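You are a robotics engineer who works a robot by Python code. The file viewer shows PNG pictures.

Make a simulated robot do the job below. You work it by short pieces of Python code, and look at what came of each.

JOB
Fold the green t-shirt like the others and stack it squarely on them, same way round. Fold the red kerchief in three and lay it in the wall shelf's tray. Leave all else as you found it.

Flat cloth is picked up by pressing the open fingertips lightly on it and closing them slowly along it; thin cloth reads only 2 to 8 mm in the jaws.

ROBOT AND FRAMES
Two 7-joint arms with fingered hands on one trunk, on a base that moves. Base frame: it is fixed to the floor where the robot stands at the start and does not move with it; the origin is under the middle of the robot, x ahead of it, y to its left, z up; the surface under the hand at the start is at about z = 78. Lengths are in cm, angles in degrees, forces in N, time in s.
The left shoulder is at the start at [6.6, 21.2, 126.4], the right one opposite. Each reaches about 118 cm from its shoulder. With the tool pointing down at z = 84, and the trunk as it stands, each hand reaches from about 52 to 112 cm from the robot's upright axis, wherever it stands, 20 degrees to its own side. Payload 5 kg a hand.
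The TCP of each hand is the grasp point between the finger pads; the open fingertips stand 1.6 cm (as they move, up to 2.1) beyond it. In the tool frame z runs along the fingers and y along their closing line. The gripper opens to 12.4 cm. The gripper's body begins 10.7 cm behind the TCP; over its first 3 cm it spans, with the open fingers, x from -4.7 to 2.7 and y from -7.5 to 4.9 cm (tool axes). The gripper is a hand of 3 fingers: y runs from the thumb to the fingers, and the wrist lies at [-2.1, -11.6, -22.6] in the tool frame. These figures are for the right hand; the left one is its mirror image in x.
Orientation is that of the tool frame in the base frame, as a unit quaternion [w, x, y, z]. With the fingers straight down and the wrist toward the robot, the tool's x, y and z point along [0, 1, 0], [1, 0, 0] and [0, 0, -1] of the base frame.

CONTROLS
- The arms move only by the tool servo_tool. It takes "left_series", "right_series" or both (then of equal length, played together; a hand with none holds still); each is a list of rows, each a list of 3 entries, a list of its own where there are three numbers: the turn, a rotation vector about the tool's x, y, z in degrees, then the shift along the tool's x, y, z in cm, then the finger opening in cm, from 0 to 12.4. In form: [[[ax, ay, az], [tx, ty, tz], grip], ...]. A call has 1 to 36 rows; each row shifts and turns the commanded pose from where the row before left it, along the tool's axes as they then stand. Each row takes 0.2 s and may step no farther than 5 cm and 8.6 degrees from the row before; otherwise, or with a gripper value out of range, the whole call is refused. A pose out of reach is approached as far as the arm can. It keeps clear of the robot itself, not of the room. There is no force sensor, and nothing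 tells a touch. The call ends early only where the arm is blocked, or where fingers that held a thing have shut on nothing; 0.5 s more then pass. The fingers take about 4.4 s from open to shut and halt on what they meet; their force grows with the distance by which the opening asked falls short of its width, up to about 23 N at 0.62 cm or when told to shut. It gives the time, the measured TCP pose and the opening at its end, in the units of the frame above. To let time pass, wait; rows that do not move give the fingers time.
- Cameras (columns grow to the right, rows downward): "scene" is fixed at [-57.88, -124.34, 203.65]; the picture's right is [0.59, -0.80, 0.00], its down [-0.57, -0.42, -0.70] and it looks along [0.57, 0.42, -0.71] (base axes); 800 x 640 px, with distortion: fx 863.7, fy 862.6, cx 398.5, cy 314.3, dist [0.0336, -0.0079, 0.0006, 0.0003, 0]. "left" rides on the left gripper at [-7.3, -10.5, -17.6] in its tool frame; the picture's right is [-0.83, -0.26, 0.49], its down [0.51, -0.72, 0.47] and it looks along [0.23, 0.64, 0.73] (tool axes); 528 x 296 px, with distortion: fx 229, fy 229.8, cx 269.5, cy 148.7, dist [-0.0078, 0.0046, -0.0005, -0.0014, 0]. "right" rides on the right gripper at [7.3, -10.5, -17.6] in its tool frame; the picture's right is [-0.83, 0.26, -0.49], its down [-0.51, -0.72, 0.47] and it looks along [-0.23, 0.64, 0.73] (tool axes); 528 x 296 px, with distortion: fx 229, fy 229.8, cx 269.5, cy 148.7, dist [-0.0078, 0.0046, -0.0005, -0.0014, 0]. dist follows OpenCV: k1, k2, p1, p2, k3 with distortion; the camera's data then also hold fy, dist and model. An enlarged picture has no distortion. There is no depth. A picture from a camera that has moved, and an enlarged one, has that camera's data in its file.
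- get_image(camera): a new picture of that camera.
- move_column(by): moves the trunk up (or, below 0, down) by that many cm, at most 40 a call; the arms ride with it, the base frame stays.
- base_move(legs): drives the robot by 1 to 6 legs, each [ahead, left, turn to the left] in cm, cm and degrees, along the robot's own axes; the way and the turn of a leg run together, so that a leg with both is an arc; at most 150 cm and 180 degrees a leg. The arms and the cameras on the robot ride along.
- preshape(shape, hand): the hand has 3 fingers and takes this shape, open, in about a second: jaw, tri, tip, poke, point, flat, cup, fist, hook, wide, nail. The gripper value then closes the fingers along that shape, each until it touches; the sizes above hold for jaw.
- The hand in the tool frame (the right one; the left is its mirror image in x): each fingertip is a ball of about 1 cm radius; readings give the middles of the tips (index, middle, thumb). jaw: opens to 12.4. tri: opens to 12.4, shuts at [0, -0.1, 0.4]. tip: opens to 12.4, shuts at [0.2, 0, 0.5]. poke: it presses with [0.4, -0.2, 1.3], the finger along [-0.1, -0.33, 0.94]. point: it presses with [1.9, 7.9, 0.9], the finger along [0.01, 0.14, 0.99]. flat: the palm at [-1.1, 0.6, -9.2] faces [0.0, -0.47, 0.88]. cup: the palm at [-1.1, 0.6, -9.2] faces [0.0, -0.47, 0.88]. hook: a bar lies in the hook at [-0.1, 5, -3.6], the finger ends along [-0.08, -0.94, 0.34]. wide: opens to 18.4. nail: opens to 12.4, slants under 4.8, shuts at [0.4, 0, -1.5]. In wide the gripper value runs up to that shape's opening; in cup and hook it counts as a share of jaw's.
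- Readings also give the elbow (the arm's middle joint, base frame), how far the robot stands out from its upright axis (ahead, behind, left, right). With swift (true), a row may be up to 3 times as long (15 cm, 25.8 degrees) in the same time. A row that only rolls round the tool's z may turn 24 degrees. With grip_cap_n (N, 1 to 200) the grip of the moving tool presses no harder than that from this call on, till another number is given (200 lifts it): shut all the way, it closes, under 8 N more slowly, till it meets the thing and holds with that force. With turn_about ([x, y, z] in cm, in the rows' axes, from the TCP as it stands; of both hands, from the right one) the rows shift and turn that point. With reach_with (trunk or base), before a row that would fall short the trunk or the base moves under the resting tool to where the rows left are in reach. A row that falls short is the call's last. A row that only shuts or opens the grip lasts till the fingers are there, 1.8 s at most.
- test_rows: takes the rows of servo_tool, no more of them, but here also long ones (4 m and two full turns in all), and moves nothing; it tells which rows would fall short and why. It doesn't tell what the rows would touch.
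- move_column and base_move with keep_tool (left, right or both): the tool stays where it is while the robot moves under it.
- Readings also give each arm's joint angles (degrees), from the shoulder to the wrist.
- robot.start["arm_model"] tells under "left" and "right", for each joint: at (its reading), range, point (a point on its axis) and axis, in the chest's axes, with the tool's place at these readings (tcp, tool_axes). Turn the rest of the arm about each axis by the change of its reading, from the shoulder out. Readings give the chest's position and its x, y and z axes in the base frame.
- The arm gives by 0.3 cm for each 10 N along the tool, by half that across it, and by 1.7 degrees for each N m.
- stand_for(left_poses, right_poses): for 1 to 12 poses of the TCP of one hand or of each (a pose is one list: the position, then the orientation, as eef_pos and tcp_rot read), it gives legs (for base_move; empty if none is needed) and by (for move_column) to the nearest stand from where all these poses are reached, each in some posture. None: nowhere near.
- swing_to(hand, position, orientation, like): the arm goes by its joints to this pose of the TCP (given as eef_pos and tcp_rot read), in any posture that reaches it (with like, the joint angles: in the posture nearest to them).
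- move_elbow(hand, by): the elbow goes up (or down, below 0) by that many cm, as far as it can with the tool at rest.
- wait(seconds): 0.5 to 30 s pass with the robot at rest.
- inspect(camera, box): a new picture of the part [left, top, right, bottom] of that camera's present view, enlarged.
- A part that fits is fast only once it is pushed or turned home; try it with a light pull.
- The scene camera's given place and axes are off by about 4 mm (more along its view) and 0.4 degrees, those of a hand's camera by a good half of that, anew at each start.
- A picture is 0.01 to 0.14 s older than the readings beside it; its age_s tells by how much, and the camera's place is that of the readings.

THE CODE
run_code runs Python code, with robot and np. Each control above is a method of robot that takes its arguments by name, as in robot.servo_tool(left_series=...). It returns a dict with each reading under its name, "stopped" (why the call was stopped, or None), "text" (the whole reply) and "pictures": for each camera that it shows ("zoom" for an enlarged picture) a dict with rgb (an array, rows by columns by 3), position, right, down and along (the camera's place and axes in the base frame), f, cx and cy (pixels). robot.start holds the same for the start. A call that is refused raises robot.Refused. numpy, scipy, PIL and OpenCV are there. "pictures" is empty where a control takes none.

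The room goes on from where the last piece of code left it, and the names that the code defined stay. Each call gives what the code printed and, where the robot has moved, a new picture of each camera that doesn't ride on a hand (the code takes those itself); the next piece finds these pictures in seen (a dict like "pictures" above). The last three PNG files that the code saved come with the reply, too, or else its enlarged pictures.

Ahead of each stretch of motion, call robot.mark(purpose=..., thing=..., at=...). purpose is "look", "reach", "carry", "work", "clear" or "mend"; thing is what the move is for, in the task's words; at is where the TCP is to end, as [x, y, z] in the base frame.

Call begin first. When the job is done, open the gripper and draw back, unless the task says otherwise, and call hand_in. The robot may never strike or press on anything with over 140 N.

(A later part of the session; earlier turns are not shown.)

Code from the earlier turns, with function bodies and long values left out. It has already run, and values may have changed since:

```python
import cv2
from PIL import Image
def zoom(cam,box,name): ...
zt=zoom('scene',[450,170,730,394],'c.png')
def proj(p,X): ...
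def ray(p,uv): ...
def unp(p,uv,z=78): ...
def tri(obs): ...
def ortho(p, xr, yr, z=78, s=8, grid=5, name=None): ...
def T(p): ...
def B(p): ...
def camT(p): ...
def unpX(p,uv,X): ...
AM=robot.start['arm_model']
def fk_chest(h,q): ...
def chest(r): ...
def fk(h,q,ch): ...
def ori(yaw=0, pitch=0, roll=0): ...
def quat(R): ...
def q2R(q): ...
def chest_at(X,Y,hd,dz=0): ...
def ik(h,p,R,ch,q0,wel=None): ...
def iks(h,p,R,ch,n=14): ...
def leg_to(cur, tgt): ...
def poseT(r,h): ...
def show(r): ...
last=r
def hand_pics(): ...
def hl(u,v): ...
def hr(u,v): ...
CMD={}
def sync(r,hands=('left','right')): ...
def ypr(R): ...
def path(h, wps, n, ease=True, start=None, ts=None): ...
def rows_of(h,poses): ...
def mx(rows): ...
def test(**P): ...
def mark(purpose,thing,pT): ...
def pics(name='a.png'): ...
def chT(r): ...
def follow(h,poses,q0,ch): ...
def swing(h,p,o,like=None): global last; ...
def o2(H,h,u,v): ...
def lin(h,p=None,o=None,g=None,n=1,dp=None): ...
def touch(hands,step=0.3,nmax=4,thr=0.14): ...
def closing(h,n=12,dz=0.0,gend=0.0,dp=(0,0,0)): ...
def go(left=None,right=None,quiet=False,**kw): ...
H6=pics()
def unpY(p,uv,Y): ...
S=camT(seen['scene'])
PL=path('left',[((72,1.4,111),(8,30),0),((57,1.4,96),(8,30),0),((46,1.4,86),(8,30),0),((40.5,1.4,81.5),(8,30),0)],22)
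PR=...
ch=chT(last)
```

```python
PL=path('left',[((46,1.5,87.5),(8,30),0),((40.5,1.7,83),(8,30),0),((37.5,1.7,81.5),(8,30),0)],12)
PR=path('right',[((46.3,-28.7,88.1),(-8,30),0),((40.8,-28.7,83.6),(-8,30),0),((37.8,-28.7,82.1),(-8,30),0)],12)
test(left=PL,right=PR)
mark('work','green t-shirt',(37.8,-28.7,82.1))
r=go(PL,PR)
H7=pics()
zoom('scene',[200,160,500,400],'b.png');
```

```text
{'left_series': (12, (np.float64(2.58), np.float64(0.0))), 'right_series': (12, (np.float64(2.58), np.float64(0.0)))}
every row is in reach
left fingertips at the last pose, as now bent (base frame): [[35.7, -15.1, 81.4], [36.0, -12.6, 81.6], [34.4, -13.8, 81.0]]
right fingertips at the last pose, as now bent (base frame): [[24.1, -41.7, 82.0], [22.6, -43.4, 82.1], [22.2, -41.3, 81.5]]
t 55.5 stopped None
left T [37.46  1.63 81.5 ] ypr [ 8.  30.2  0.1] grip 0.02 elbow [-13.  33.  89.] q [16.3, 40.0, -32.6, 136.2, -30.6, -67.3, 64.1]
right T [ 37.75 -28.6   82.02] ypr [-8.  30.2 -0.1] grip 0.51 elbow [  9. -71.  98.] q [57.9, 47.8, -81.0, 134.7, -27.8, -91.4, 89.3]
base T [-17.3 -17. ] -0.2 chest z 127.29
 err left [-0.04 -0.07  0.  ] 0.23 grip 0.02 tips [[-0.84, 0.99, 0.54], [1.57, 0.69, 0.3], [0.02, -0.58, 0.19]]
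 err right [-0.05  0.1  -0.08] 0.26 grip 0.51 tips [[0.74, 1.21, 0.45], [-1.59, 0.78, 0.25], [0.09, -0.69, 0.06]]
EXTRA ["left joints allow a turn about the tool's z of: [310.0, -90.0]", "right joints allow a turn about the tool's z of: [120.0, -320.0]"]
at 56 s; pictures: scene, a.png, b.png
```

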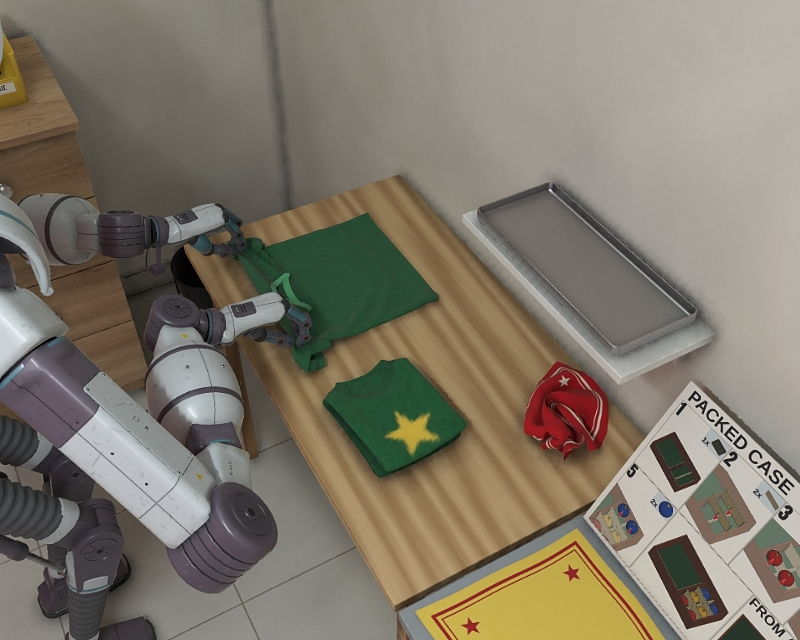

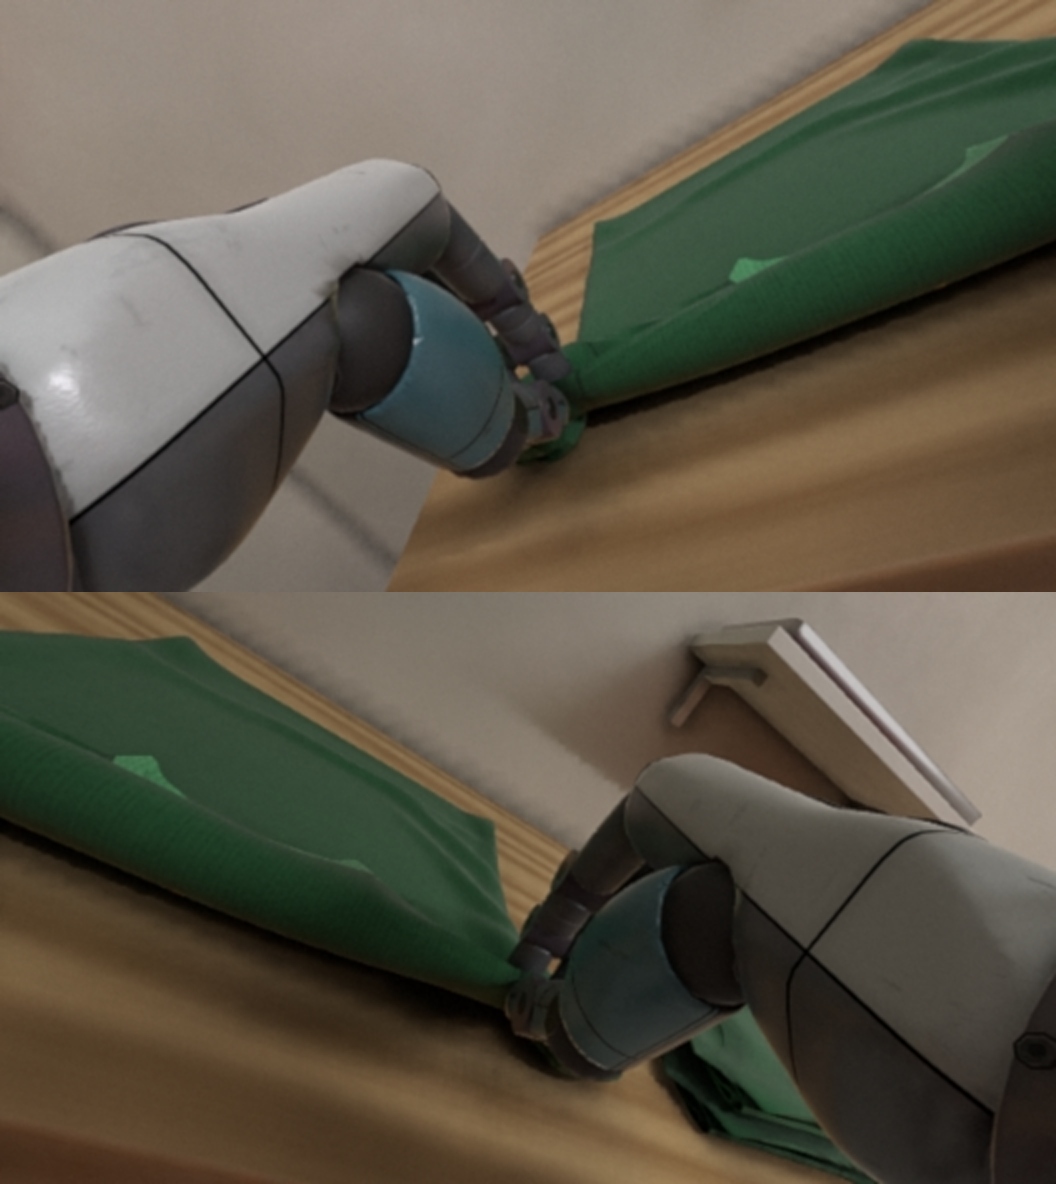

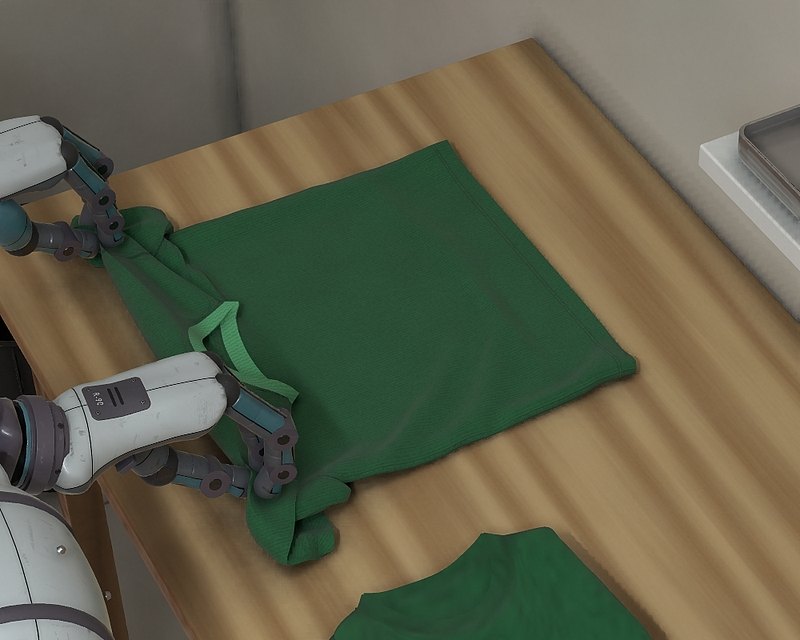

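```python
mark('clear','green t-shirt',(37,-28.7,82))
PL=path('left',[((36.5,1.9,81.3),(8,22),4.0)],8)
PR=path('right',[((36.8,-28.9,81.9),(-8,22),4.0)],8)
r=go(PL,PR)
H7=pics()
zoom('scene',[190,200,410,376],'b.png');
```

```text
t 57.8 stopped None
left T [36.46  1.8  81.28] ypr [ 8.  22.  -0.1] grip 3.82 elbow [-11.  34.  89.] q [18.7, 40.6, -31.4, 137.8, -19.0, -73.4, 59.6]
right T [ 36.75 -28.88  81.78] ypr [-8.1 22.2 -0.1] grip 3.86 elbow [  9. -72.  99.] q [59.3, 48.6, -78.7, 136.3, -16.7, -92.0, 87.6]
base T [-17.3 -17. ] -0.2 chest z 127.35
 err left [-0.04 -0.1  -0.02] 0.06 grip 3.82 tips [[-0.78, 2.96, 0.54], [1.62, 2.98, 0.53], [-0.06, -2.95, 0.39]]
 err right [-0.05  0.02 -0.12] 0.23 grip 3.86 tips [[0.83, 2.93, 0.47], [-1.61, 2.85, 0.52], [0.02, -3.16, 0.25]]
EXTRA ["left joints allow a turn about the tool's z of: [310.0, -100.0]", "right joints allow a turn about the tool's z of: [100.0, -320.0]"]
at 58 s; pictures: scene, a.png, b.png
```

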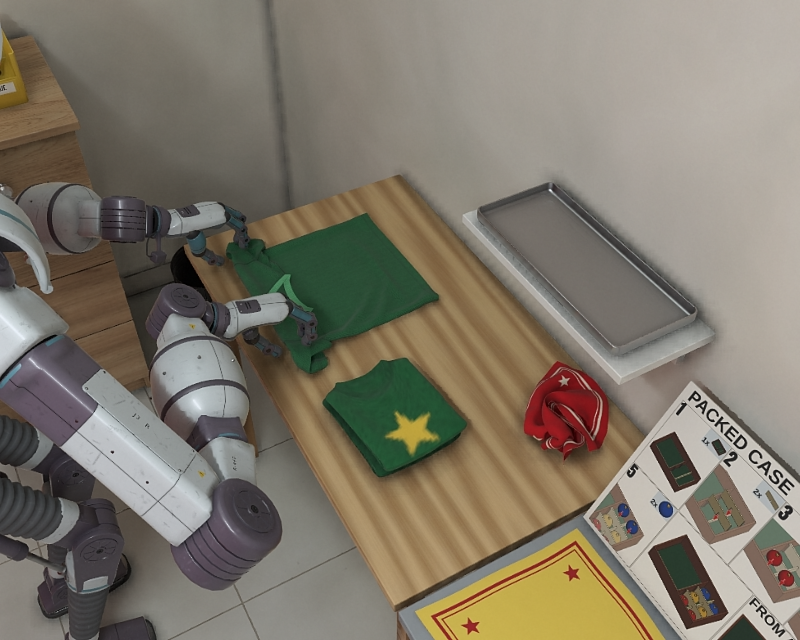

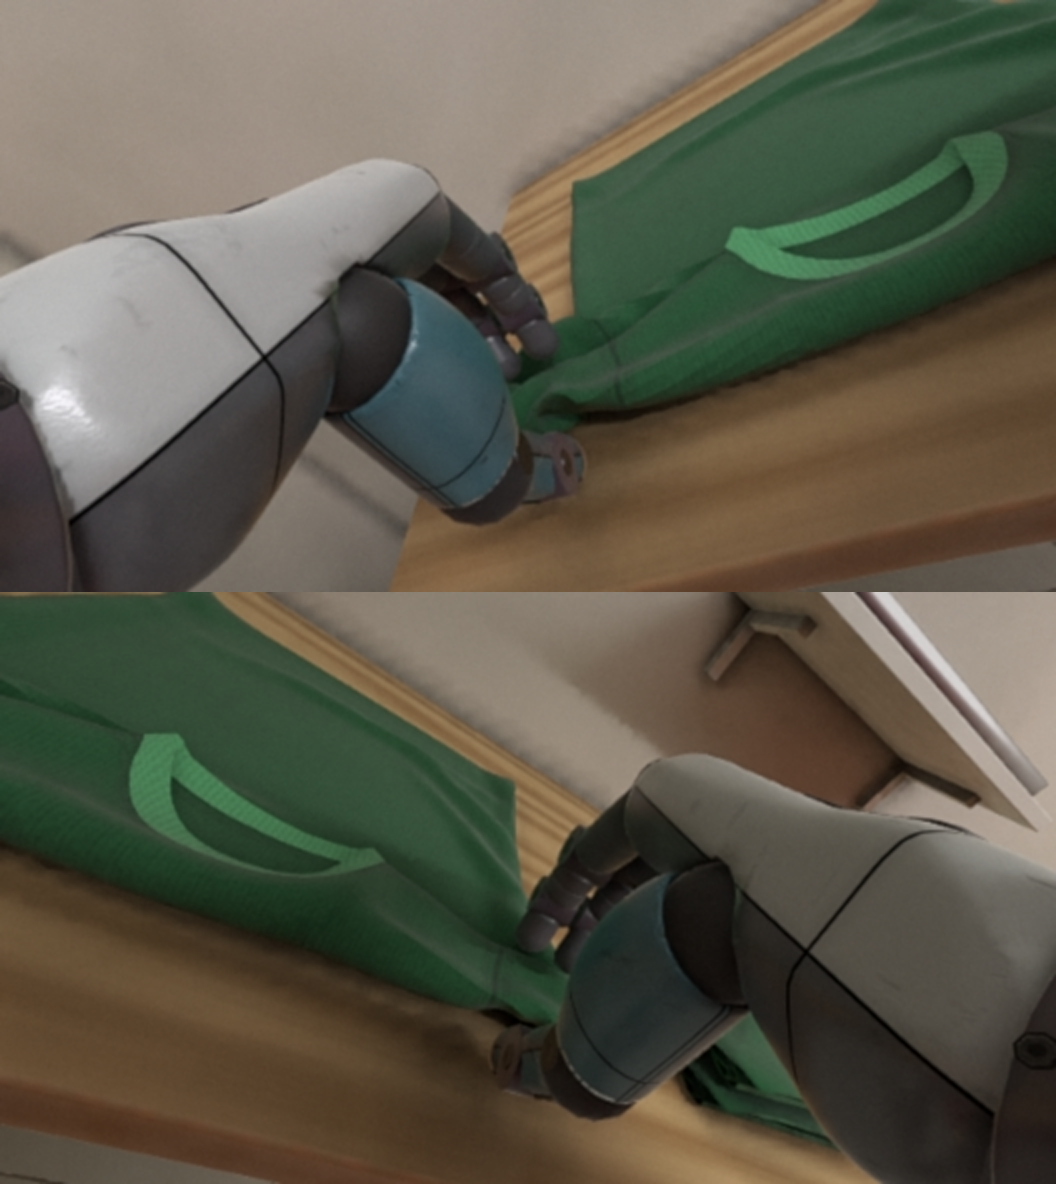

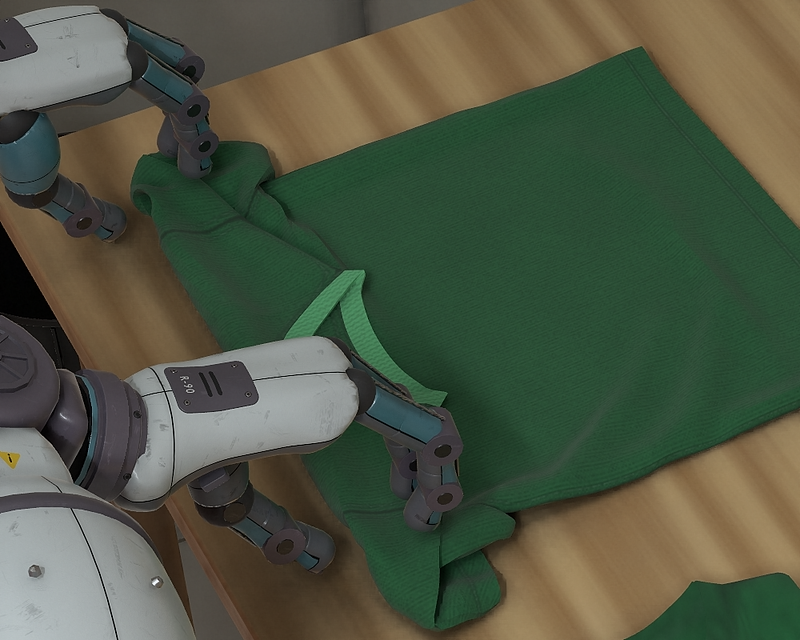

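```python
zq=camT(zoom('scene',[190,200,410,376],'b.png'))
print('collar L',tri([(zq,(364,271)),o2(H7,'left',742,227),o2(H7,'right',178,735)]))
print('collar R',tri([(zq,(447,392)),o2(H7,'left',1001,133),o2(H7,'right',379,849)]))
print('collar L lr',tri([o2(H7,'left',742,227),o2(H7,'right',178,735)]))
print('collar R lr',tri([o2(H7,'left',1001,133),o2(H7,'right',379,849)]))
ortho(zq,(22,80),(-45,18),z=79.2,s=16,name='a.png')
zoom('scene',[275,320,345,376],'b.png')
zoom('scene',[215,225,285,281],'c.png');
```

```text
collar L (array([43.81, -9.75, 80.38]), array([0.14, 0.5 , 0.41]))
collar R (array([ 43.68, -20.24,  79.45]), array([0.46, 1.12, 0.71]))
collar L lr (array([43.97, -9.77, 80.22]), array([0.45, 0.45]))
collar R lr (array([ 41.74, -19.77,  80.48]), array([0.78, 0.78]))
at 58 s; pictures: a.png, b.png, c.png
```

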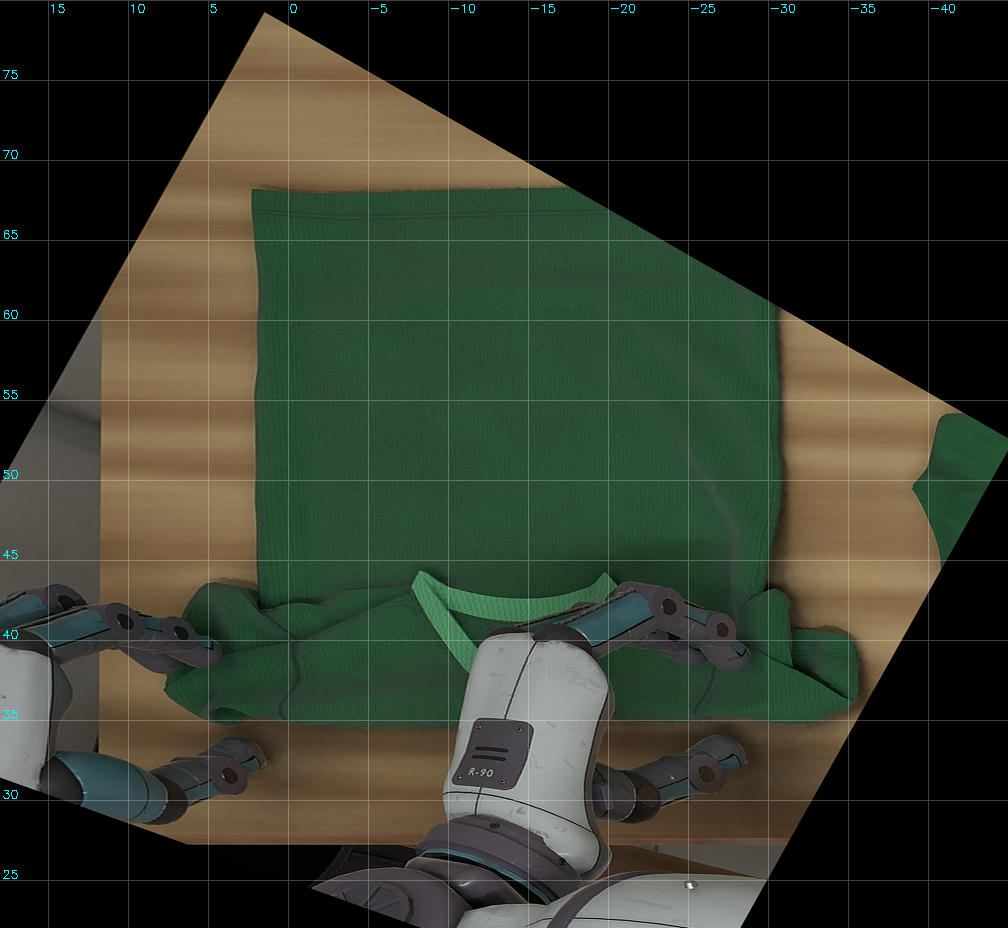

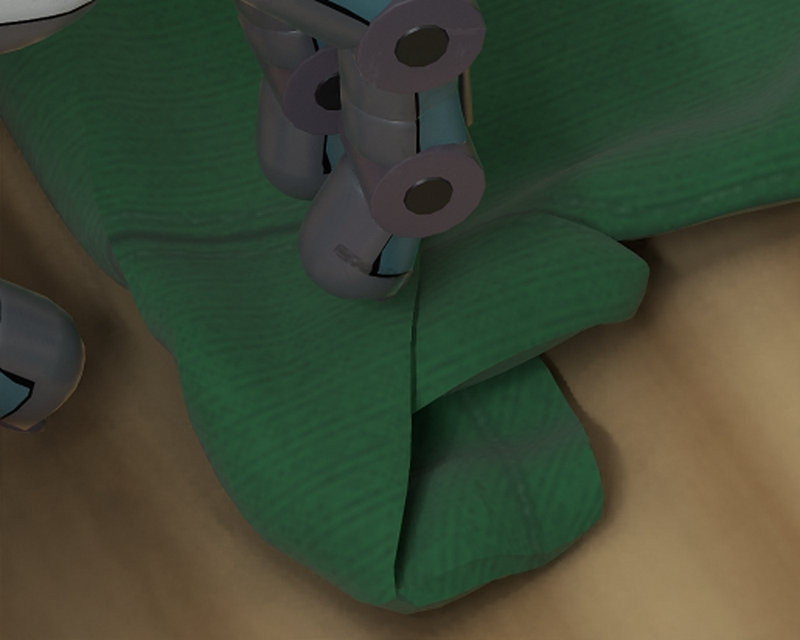

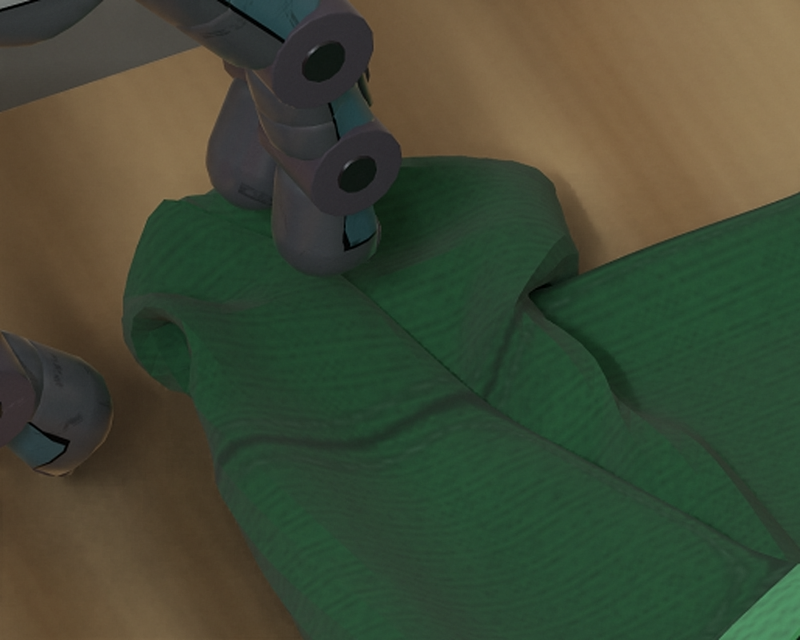

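```python
def sim(h,P,X0=None,Y0=-17,hd=0,dz=0,q0=None):
    ch=chT(last) if X0 is None else chest_at(X0,Y0,hd,dz)
    q=np.array(last[h+'_joint angles'] if q0 is None else q0,float)
    q,_=ik(h,P[0]['p'],P[0]['R'],ch,q)
    o_=follow(h,P,q,ch); rg=np.array(AM[h]['range'])
    mg=min(np.minimum(a[0]-rg[:,0],rg[:,1]-a[0]).min() for a in o_)
    el=np.array([fk(h,a[0],ch)[2][3] for a in o_])
    print(h,'maxerr',round(max(a[1] for a in o_),1),'margin',round(mg),'qend',o_[-1][0].round(),'elbow end',el[-1].round(),'min z',el[:,2].min().round())
    return o_
for X0 in [-17,-24,-29]:
  for pit in [-5,-15]:
    print(X0,pit)
    sim('left',path('left',[((41,-4.8,85),(-20,pit),9),((41,-4.8,81),(-20,pit),9),((21,-4.8,81),(-20,pit),9)],20),X0)
    sim('right',path('right',[((41,-24.8,85),(20,pit),9),((41,-24.8,81),(20,pit),9),((21,-24.8,81),(20,pit),9)],20),X0)
```

```text
-17 -5
left maxerr 3.0 margin 0 qend [ 28.  47. -39. 144.  19. -84.  40.] elbow end [-6. 37. 92.] min z 89.0
right maxerr 2.3 margin 0 qend [ 65.  52. -82. 144.  18. -83.  68.] elbow end [ 11. -74. 102.] min z 100.0
-17 -15
left maxerr 0.8 margin 0 qend [ 33.  44. -40. 144.  27. -97.  41.] elbow end [-3. 36. 91.] min z 89.0
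right maxerr 0.0 margin 0 qend [ 68.  50. -80. 144.  31. -89.  67.] elbow end [ 13. -73. 102.] min z 100.0
-24 -5
left maxerr 0.0 margin 3 qend [ 34.  46. -39. 141.  22. -85.  40.] elbow end [-9. 37. 92.] min z 88.0
right maxerr 0.0 margin 4 qend [ 69.  52. -80. 140.  23. -80.  66.] elbow end [  5. -74. 104.] min z 101.0
-24 -15
left maxerr 0.0 margin 7 qend [ 39.  42. -39. 137.  31. -95.  38.] elbow end [-5. 35. 91.] min z 88.0
right maxerr 0.0 margin 8 qend [ 73.  49. -78. 136.  37. -85.  63.] elbow end [  8. -72. 104.] min z 101.0
-29 -5
left maxerr 0.0 margin 8 qend [ 39.  44. -39. 136.  26. -84.  37.] elbow end [-11.  36.  92.] min z 88.0
right maxerr 0.0 margin 9 qend [ 73.  51. -78. 135.  28. -77.  63.] elbow end [  2. -73. 105.] min z 101.0
-29 -15
left maxerr 0.0 margin 13 qend [ 44.  40. -39. 131.  34. -94.  35.] elbow end [-7. 33. 91.] min z 88.0
right maxerr 0.0 margin 14 qend [ 76.  48. -77. 130.  41. -82.  59.] elbow end [  5. -71. 105.] min z 101.0
at 58 s; pictures: none, as the robot has not moved
```

```python
def base_to(X,Y,hd,keep=None):
    global last
    b=last['robot x, y, heading']; t=B([X,Y,0])
    legs=[leg_to(b,(t[0],t[1],hd-24.3))]
    kw={} if keep is None else dict(keep_tool=keep)
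    r=robot.base_move(legs=legs,**kw); last=r; show(r)
    g={h:CMD[h]['g'] for h in CMD}; sync(r)
    for h in CMD: CMD[h]['g']=g[h]
    return r
mark('reach','green t-shirt collar',(40.5,-24.8,81.8))
r=base_to(-26,-17,0,keep='both')
PL=path('left',[((37.5,0.5,85),(2,12),5.5),((40.5,-4.4,85),(-18,-8),8.6),((40.6,-4.8,81.1),(-20,-10),9)],14)
PR=path('right',[((37.8,-28.2,85.6),(-2,12),5.5),((40.5,-25.1,85.6),(18,-8),8.6),((40.6,-24.8,81.7),(20,-10),9)],14)
t=test(left=PL,right=PR)
if 'every row is in reach' in t['text']:
    r=go(PL,PR)
    H8=pics()
    zoom('scene',[190,200,410,376],'b.png');
```

```text
t 60.8 stopped None
left T [36.48  1.79 81.28] ypr [ 8.1 22.  -0.1] grip 4.0 elbow [-13.  32.  88.] q [29.3, 37.3, -32.0, 128.6, -12.8, -72.1, 56.4]
right T [ 36.74 -28.93  81.74] ypr [-7.9 22.2 -0.1] grip 4.06 elbow [  4. -71. 100.] q [64.5, 46.7, -75.4, 127.4, -9.7, -85.2, 85.9]
base T [-26.1 -16.9] 0.3 chest z 127.35
{'left_series': (14, (np.float64(1.32), np.float64(6.03))), 'right_series': (14, (np.float64(1.32), np.float64(6.06)))}
every row is in reach
left fingertips at the last pose, as now bent (base frame): [[36.5, -23.7, 80.1], [38.2, -22.0, 80.1], [32.8, -18.8, 81.3]]
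right fingertips at the last pose, as now bent (base frame): [[29.6, -38.6, 80.7], [29.6, -41.1, 80.6], [23.7, -39.1, 81.9]]
t 64.6 stopped None
left T [40.59 -4.79 81.14] ypr [-19.9 -10.   -0.1] grip 8.86 elbow [ 3. 29. 92.] q [54.3, 33.2, -37.8, 111.5, 34.8, -86.4, 24.8]
right T [ 40.67 -24.81  81.63] ypr [20.1 -9.9 -0. ] grip 8.75 elbow [ 12. -68. 106.] q [79.8, 42.2, -72.4, 110.9, 44.4, -73.1, 46.7]
base T [-26.1 -16.9] 0.3 chest z 127.34
 err left [-0.01  0.01  0.04] 0.18 grip 8.86 tips [[-0.9, 5.45, 0.5], [1.52, 5.43, 0.45], [0.06, -5.57, 0.38]]
 err right [ 0.07 -0.01 -0.07] 0.13 grip 8.75 tips [[0.92, 5.37, 0.51], [-1.54, 5.44, 0.52], [-0.05, -5.53, 0.3]]
EXTRA ["left joints allow a turn about the tool's z of: [210.0, -50.0]", "right joints allow a turn about the tool's z of: [120.0, -210.0]"]
at 65 s; pictures: scene, a.png, b.png
```

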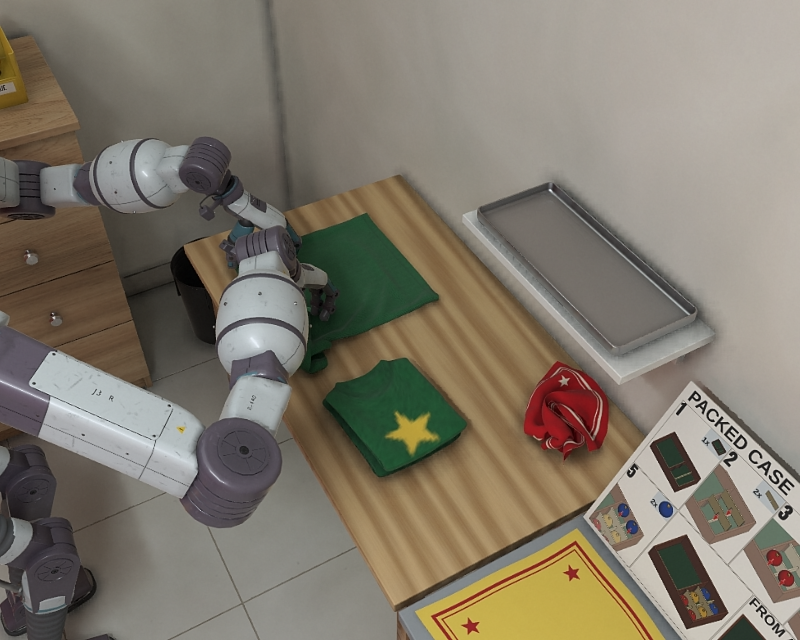

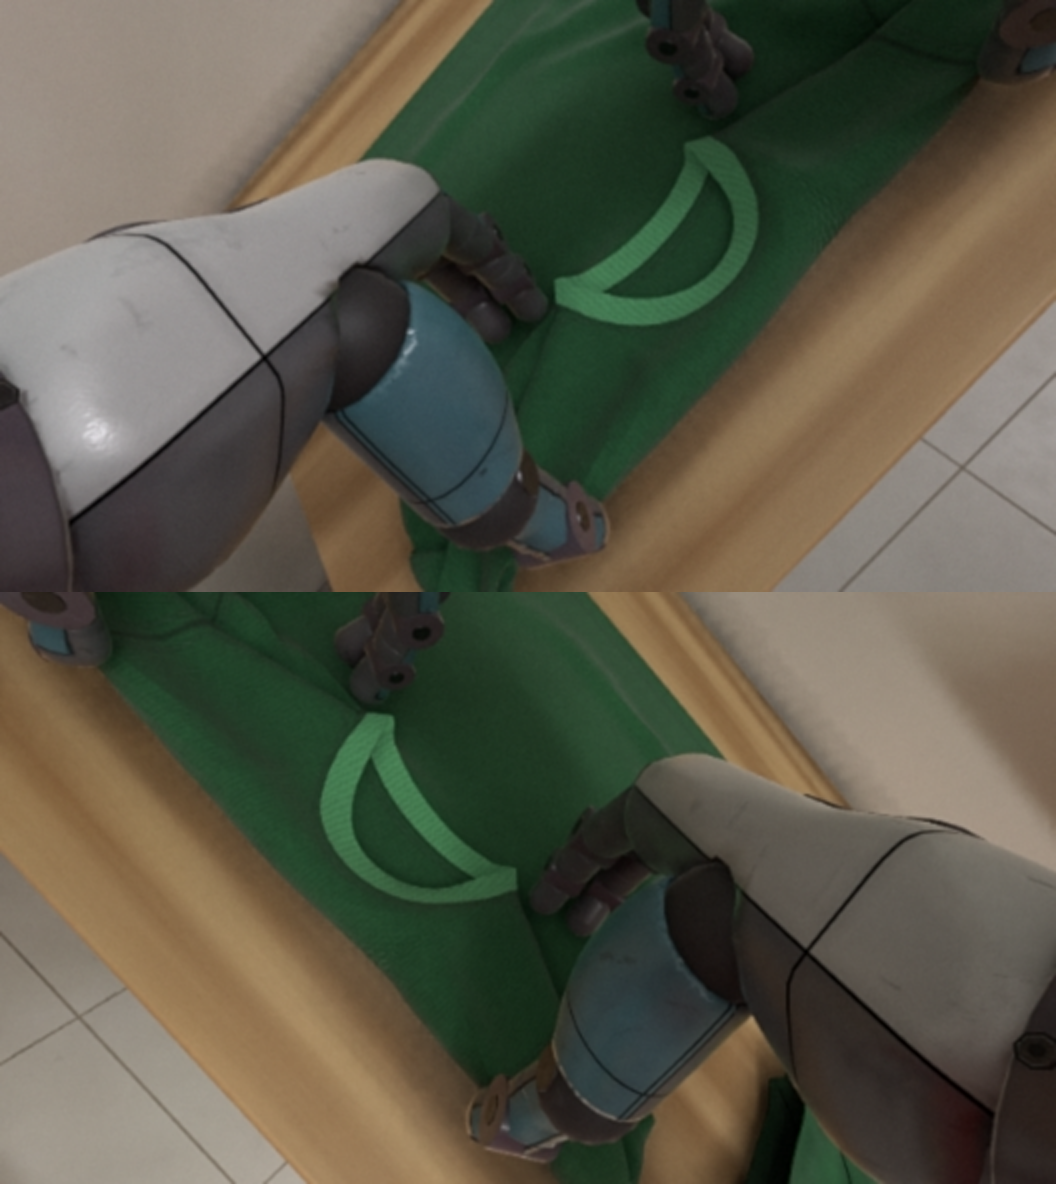

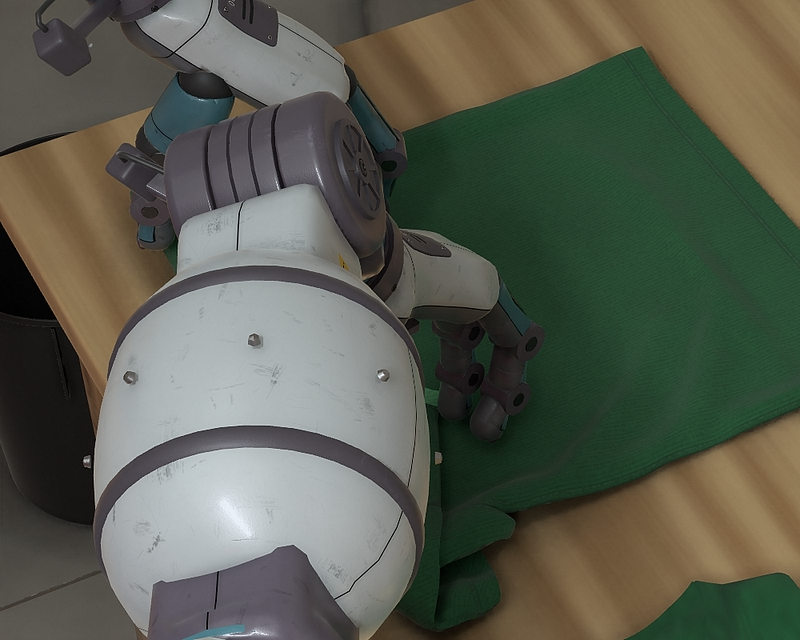

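```python
mark('work','green t-shirt collar',(22,-24.8,81.6))
r=go(lin('left',(33,-4.8,80.9),n=8),lin('right',(33,-24.8,81.5),n=8))
H8=pics()
zoom('scene',[190,200,410,376],'b.png');
```

```text
t 66.5 stopped None
left T [32.92 -4.84 80.91] ypr [-19.9  -9.9  -0.1] grip 8.9 elbow [-1. 31. 91.] q [47.7, 36.8, -37.4, 122.2, 32.6, -88.3, 29.5]
right T [ 33.04 -24.82  81.48] ypr [20.1 -9.8 -0.1] grip 8.75 elbow [  9. -70. 105.] q [76.6, 46.0, -73.6, 121.6, 40.0, -76.1, 53.2]
base T [-26.1 -16.9] 0.3 chest z 127.34
 err left [-0.08 -0.04  0.01] 0.2 grip 8.9 tips [[-0.9, 5.45, 0.5], [1.54, 5.55, 0.5], [0.06, -5.57, 0.38]]
 err right [ 0.04 -0.02 -0.02] 0.23 grip 8.75 tips [[0.8, 5.39, 0.52], [-1.72, 5.5, 0.56], [-0.05, -5.53, 0.3]]
EXTRA ["left joints allow a turn about the tool's z of: [220.0, -50.0]", "right joints allow a turn about the tool's z of: [110.0, -220.0]"]
at 67 s; pictures: scene, a.png, b.png
```

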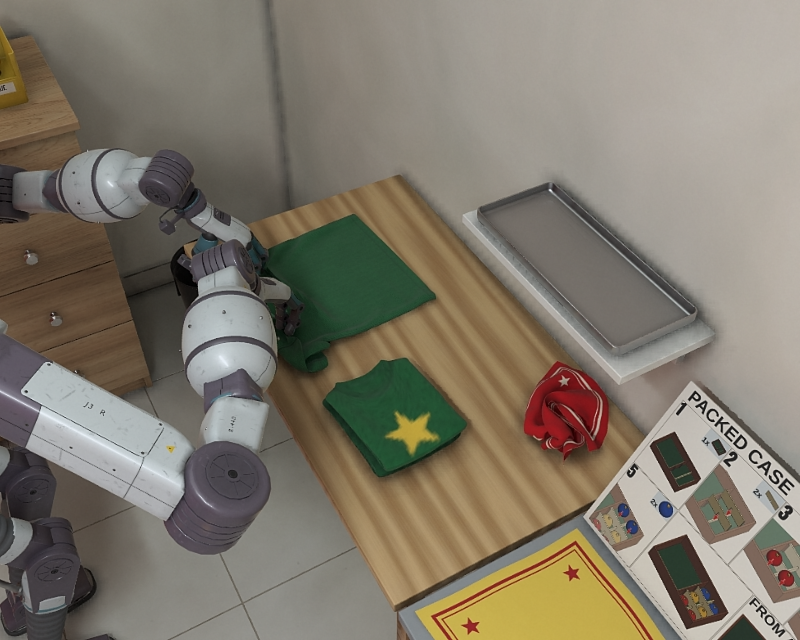

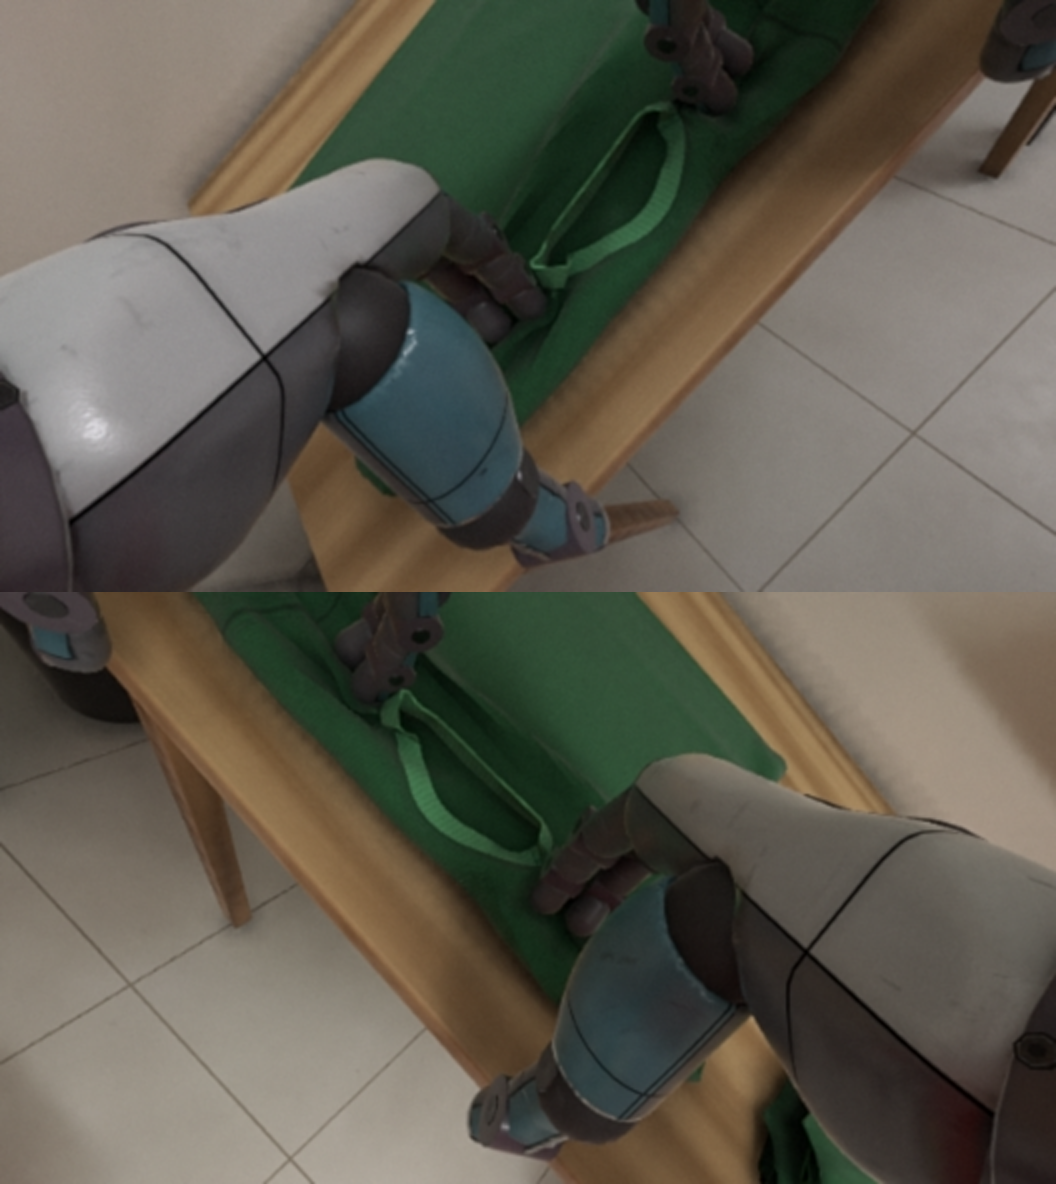

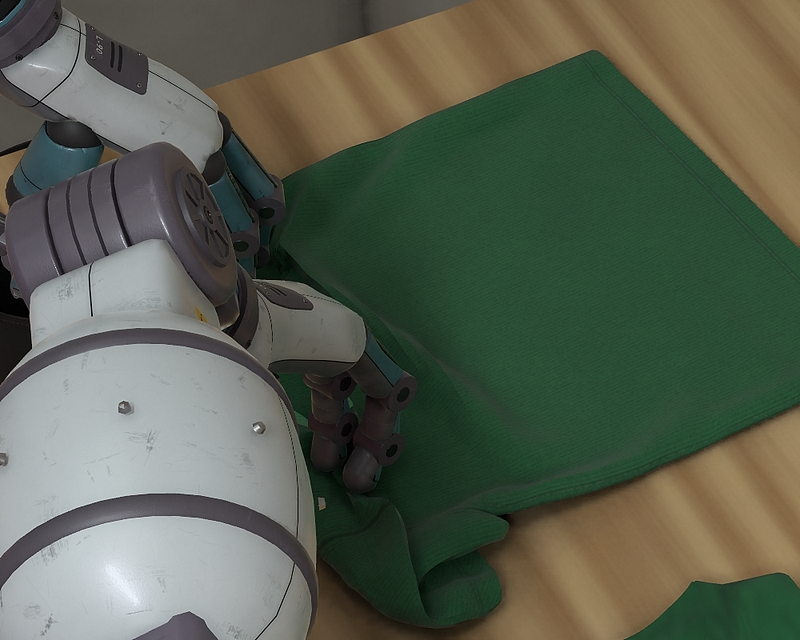

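```python
def hz(cam,box,name,s=2):
    p=robot.inspect(camera=cam,box=box)['pictures']['zoom']
    im=cv2.resize(p['rgb'],None,fx=s,fy=s,interpolation=cv2.INTER_CUBIC)
    im=(255*(im/255.)**0.7).astype(np.uint8)
    Image.fromarray(im).save(name); return camT(p)
a=hz('left',[220,0,460,190],'a.png'); b=hz('right',[100,0,340,190],'b.png')
z=zoom('scene',[255,290,335,354],'c.png')
```

```text
at 67 s; pictures: a.png, b.png, c.png
```

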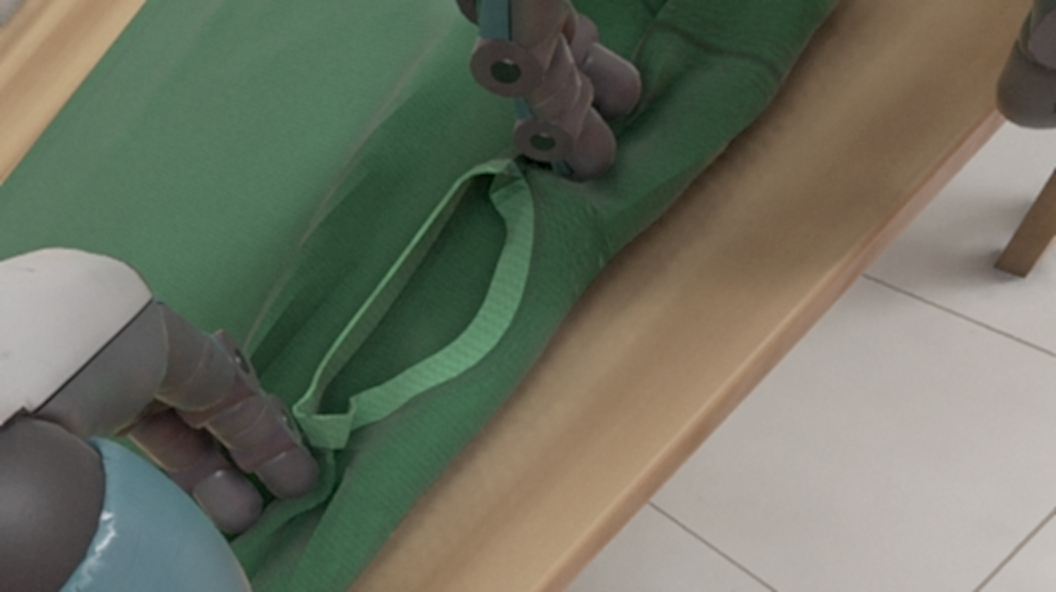

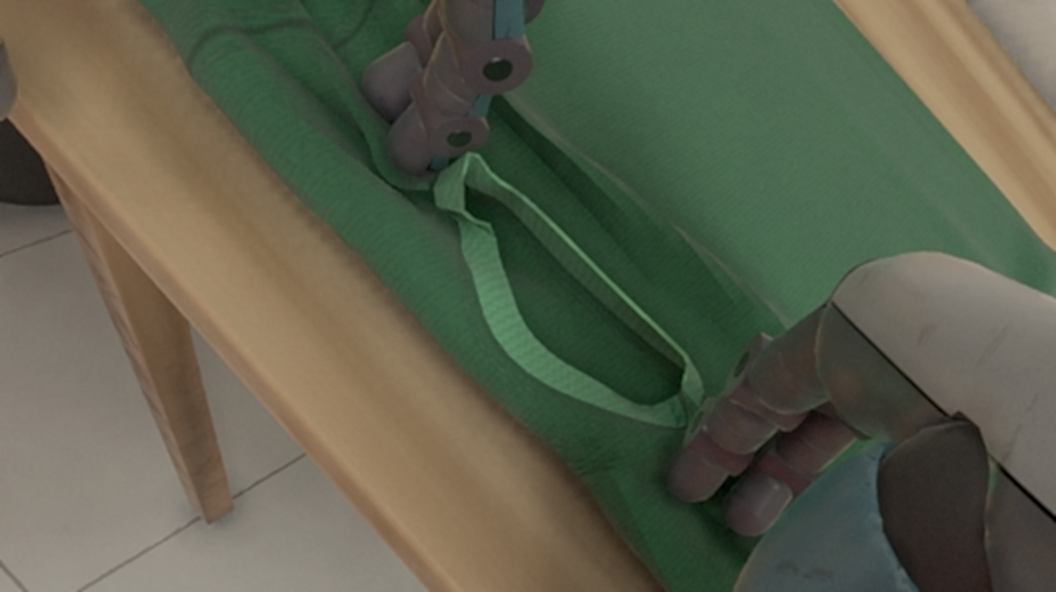

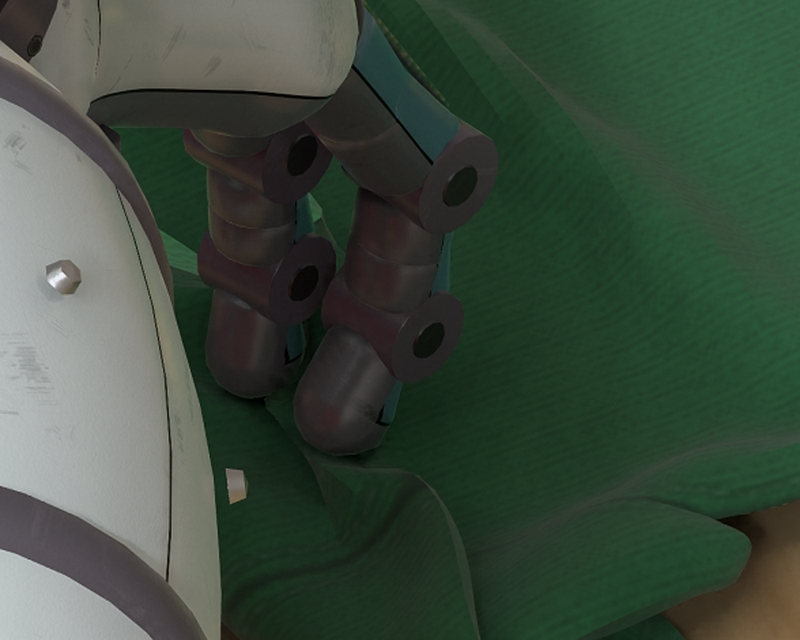

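```python
PL=path('left',[((32,-4.8,81.25),(-20,-10),9),((27,-4.8,81.3),(-20,-10),9)],6)
PR=path('right',[((32,-24.8,81.7),(20,-10),9),((27,-24.8,81.75),(20,-10),9)],6)
r=go(PL,PR)
H8=pics()
zoom('scene',[190,200,450,408],'b.png');
```

```text
t 68.3 stopped None
left T [26.95 -4.8  81.35] ypr [-19.9 -10.   -0.1] grip 8.9 elbow [-5. 33. 91.] q [42.8, 39.4, -37.1, 130.2, 30.8, -90.1, 33.0]
right T [ 27.02 -24.82  81.73] ypr [19.9 -9.9 -0.1] grip 8.77 elbow [  7. -72. 105.] q [74.1, 48.4, -74.7, 129.5, 36.6, -79.0, 57.9]
base T [-26.1 -16.9] 0.3 chest z 127.38
 err left [-0.05 -0.    0.05] 0.18 grip 8.9 tips [[-0.9, 5.45, 0.5], [1.54, 5.55, 0.5], [0.06, -5.57, 0.38]]
 err right [ 0.02 -0.02 -0.02] 0.14 grip 8.77 tips [[0.8, 5.39, 0.52], [-1.72, 5.5, 0.56], [-0.05, -5.53, 0.3]]
EXTRA ["left joints allow a turn about the tool's z of: [230.0, -40.0]", "right joints allow a turn about the tool's z of: [100.0, -230.0]"]
at 68 s; pictures: scene, a.png, b.png
```

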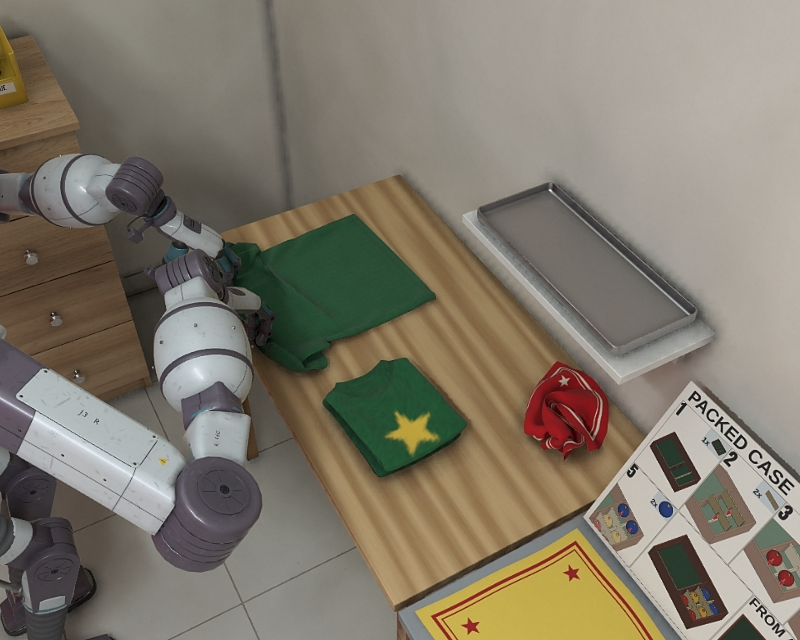

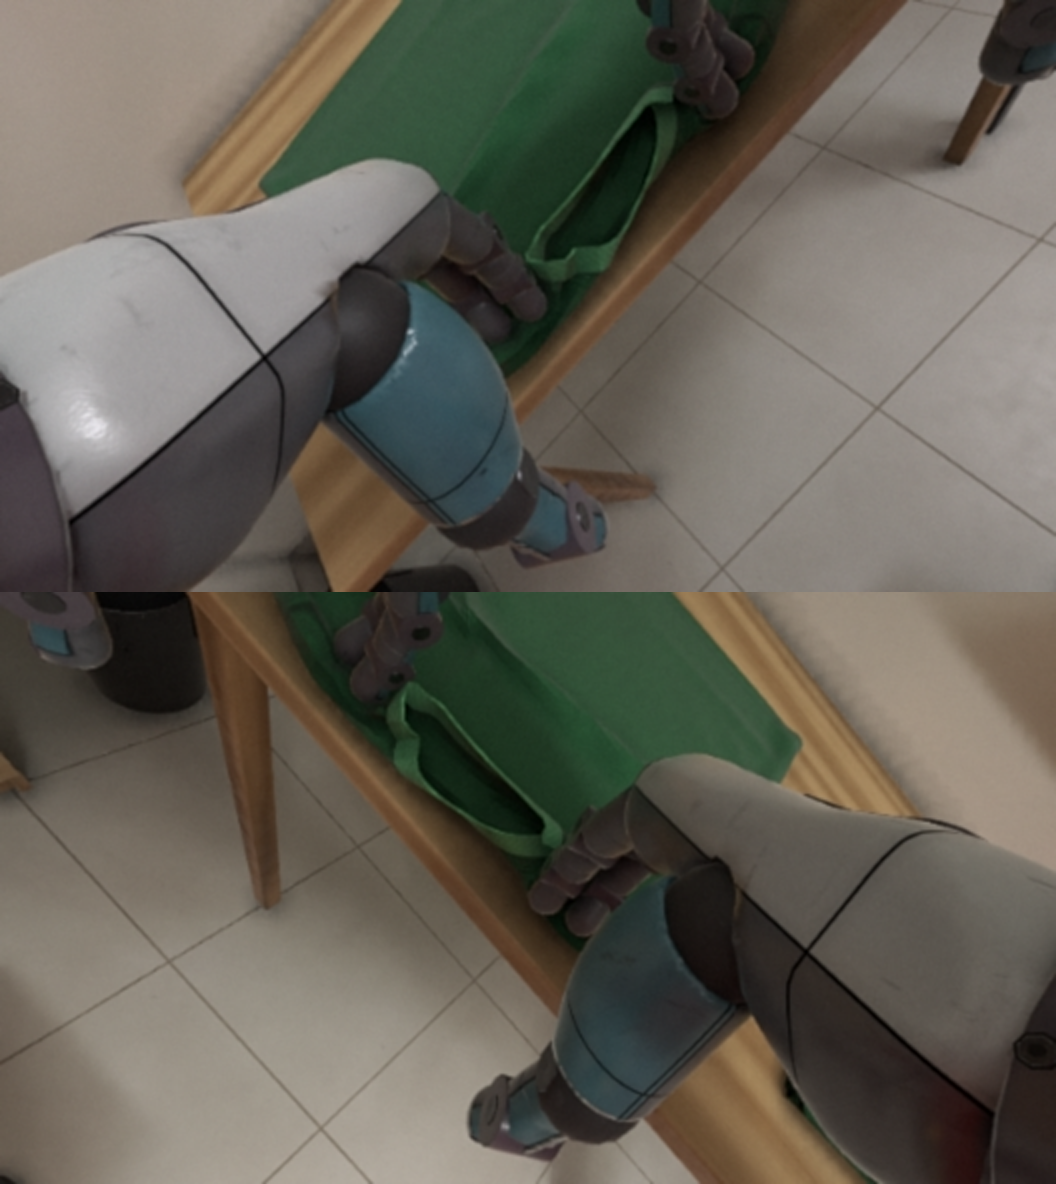

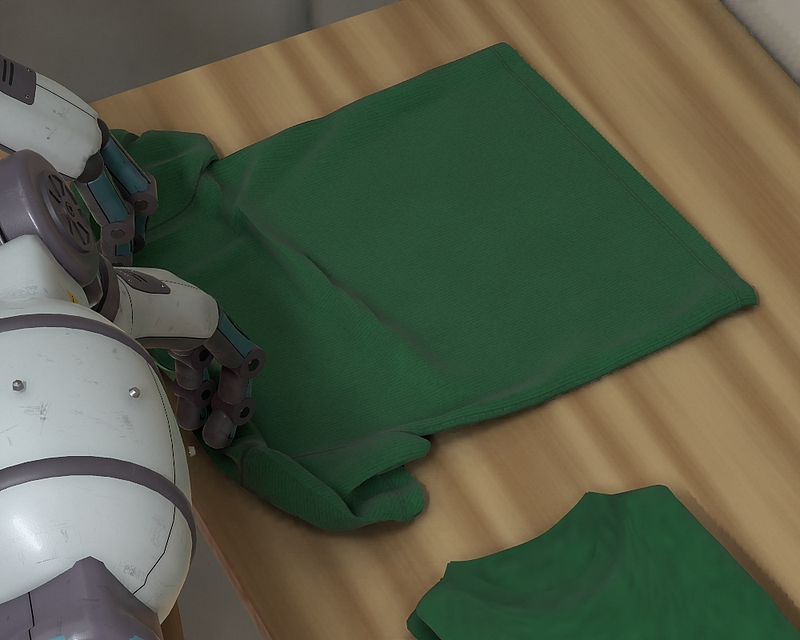

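```python
PL=path('left',[((22.5,-4.8,81.2),(-20,-10),9),((19.5,-4.8,81.0),(-20,-10),9)],7)
PR=path('right',[((22.5,-24.8,81.65),(20,-10),9),((19.5,-24.8,81.5),(20,-10),9)],7)
t=test(left=PL,right=PR)
r=go(PL,PR)
H8=pics()
zoom('scene',[190,200,450,408],'b.png');
```

```text
{'left_series': (7, (np.float64(1.4), np.float64(0.0))), 'right_series': (7, (np.float64(1.4), np.float64(0.0)))}
every row is in reach
left fingertips at the last pose, as now bent (base frame): [[18.9, -16.7, 79.6], [20.6, -15.1, 79.6], [11.8, -8.5, 81.6]]
right fingertips at the last pose, as now bent (base frame): [[12.8, -30.2, 80.0], [12.8, -32.6, 80.0], [2.1, -30.2, 82.1]]
t 70.2 stopped None
left T [19.44 -4.81 80.97] ypr [-19.9 -10.   -0.1] grip 8.9 elbow [-9. 35. 91.] q [36.2, 43.1, -38.2, 139.0, 26.8, -90.6, 37.6]
right T [ 19.55 -24.89  81.47] ypr [19.9 -9.8 -0.1] grip 8.77 elbow [  5. -73. 104.] q [70.6, 50.7, -77.3, 138.4, 30.8, -82.6, 63.5]
base T [-26.1 -16.9] 0.3 chest z 127.32
 err left [-0.06 -0.01 -0.03] 0.18 grip 8.9 tips [[-0.9, 5.45, 0.5], [1.54, 5.55, 0.5], [0.06, -5.57, 0.38]]
 err right [ 0.05 -0.09 -0.03] 0.24 grip 8.77 tips [[0.8, 5.39, 0.52], [-1.72, 5.5, 0.56], [-0.05, -5.53, 0.3]]
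EXTRA ["left joints allow a turn about the tool's z of: [240.0, -30.0]", "right joints allow a turn about the tool's z of: [40.0, -250.0]"]
at 70 s; pictures: scene, a.png, b.png
```

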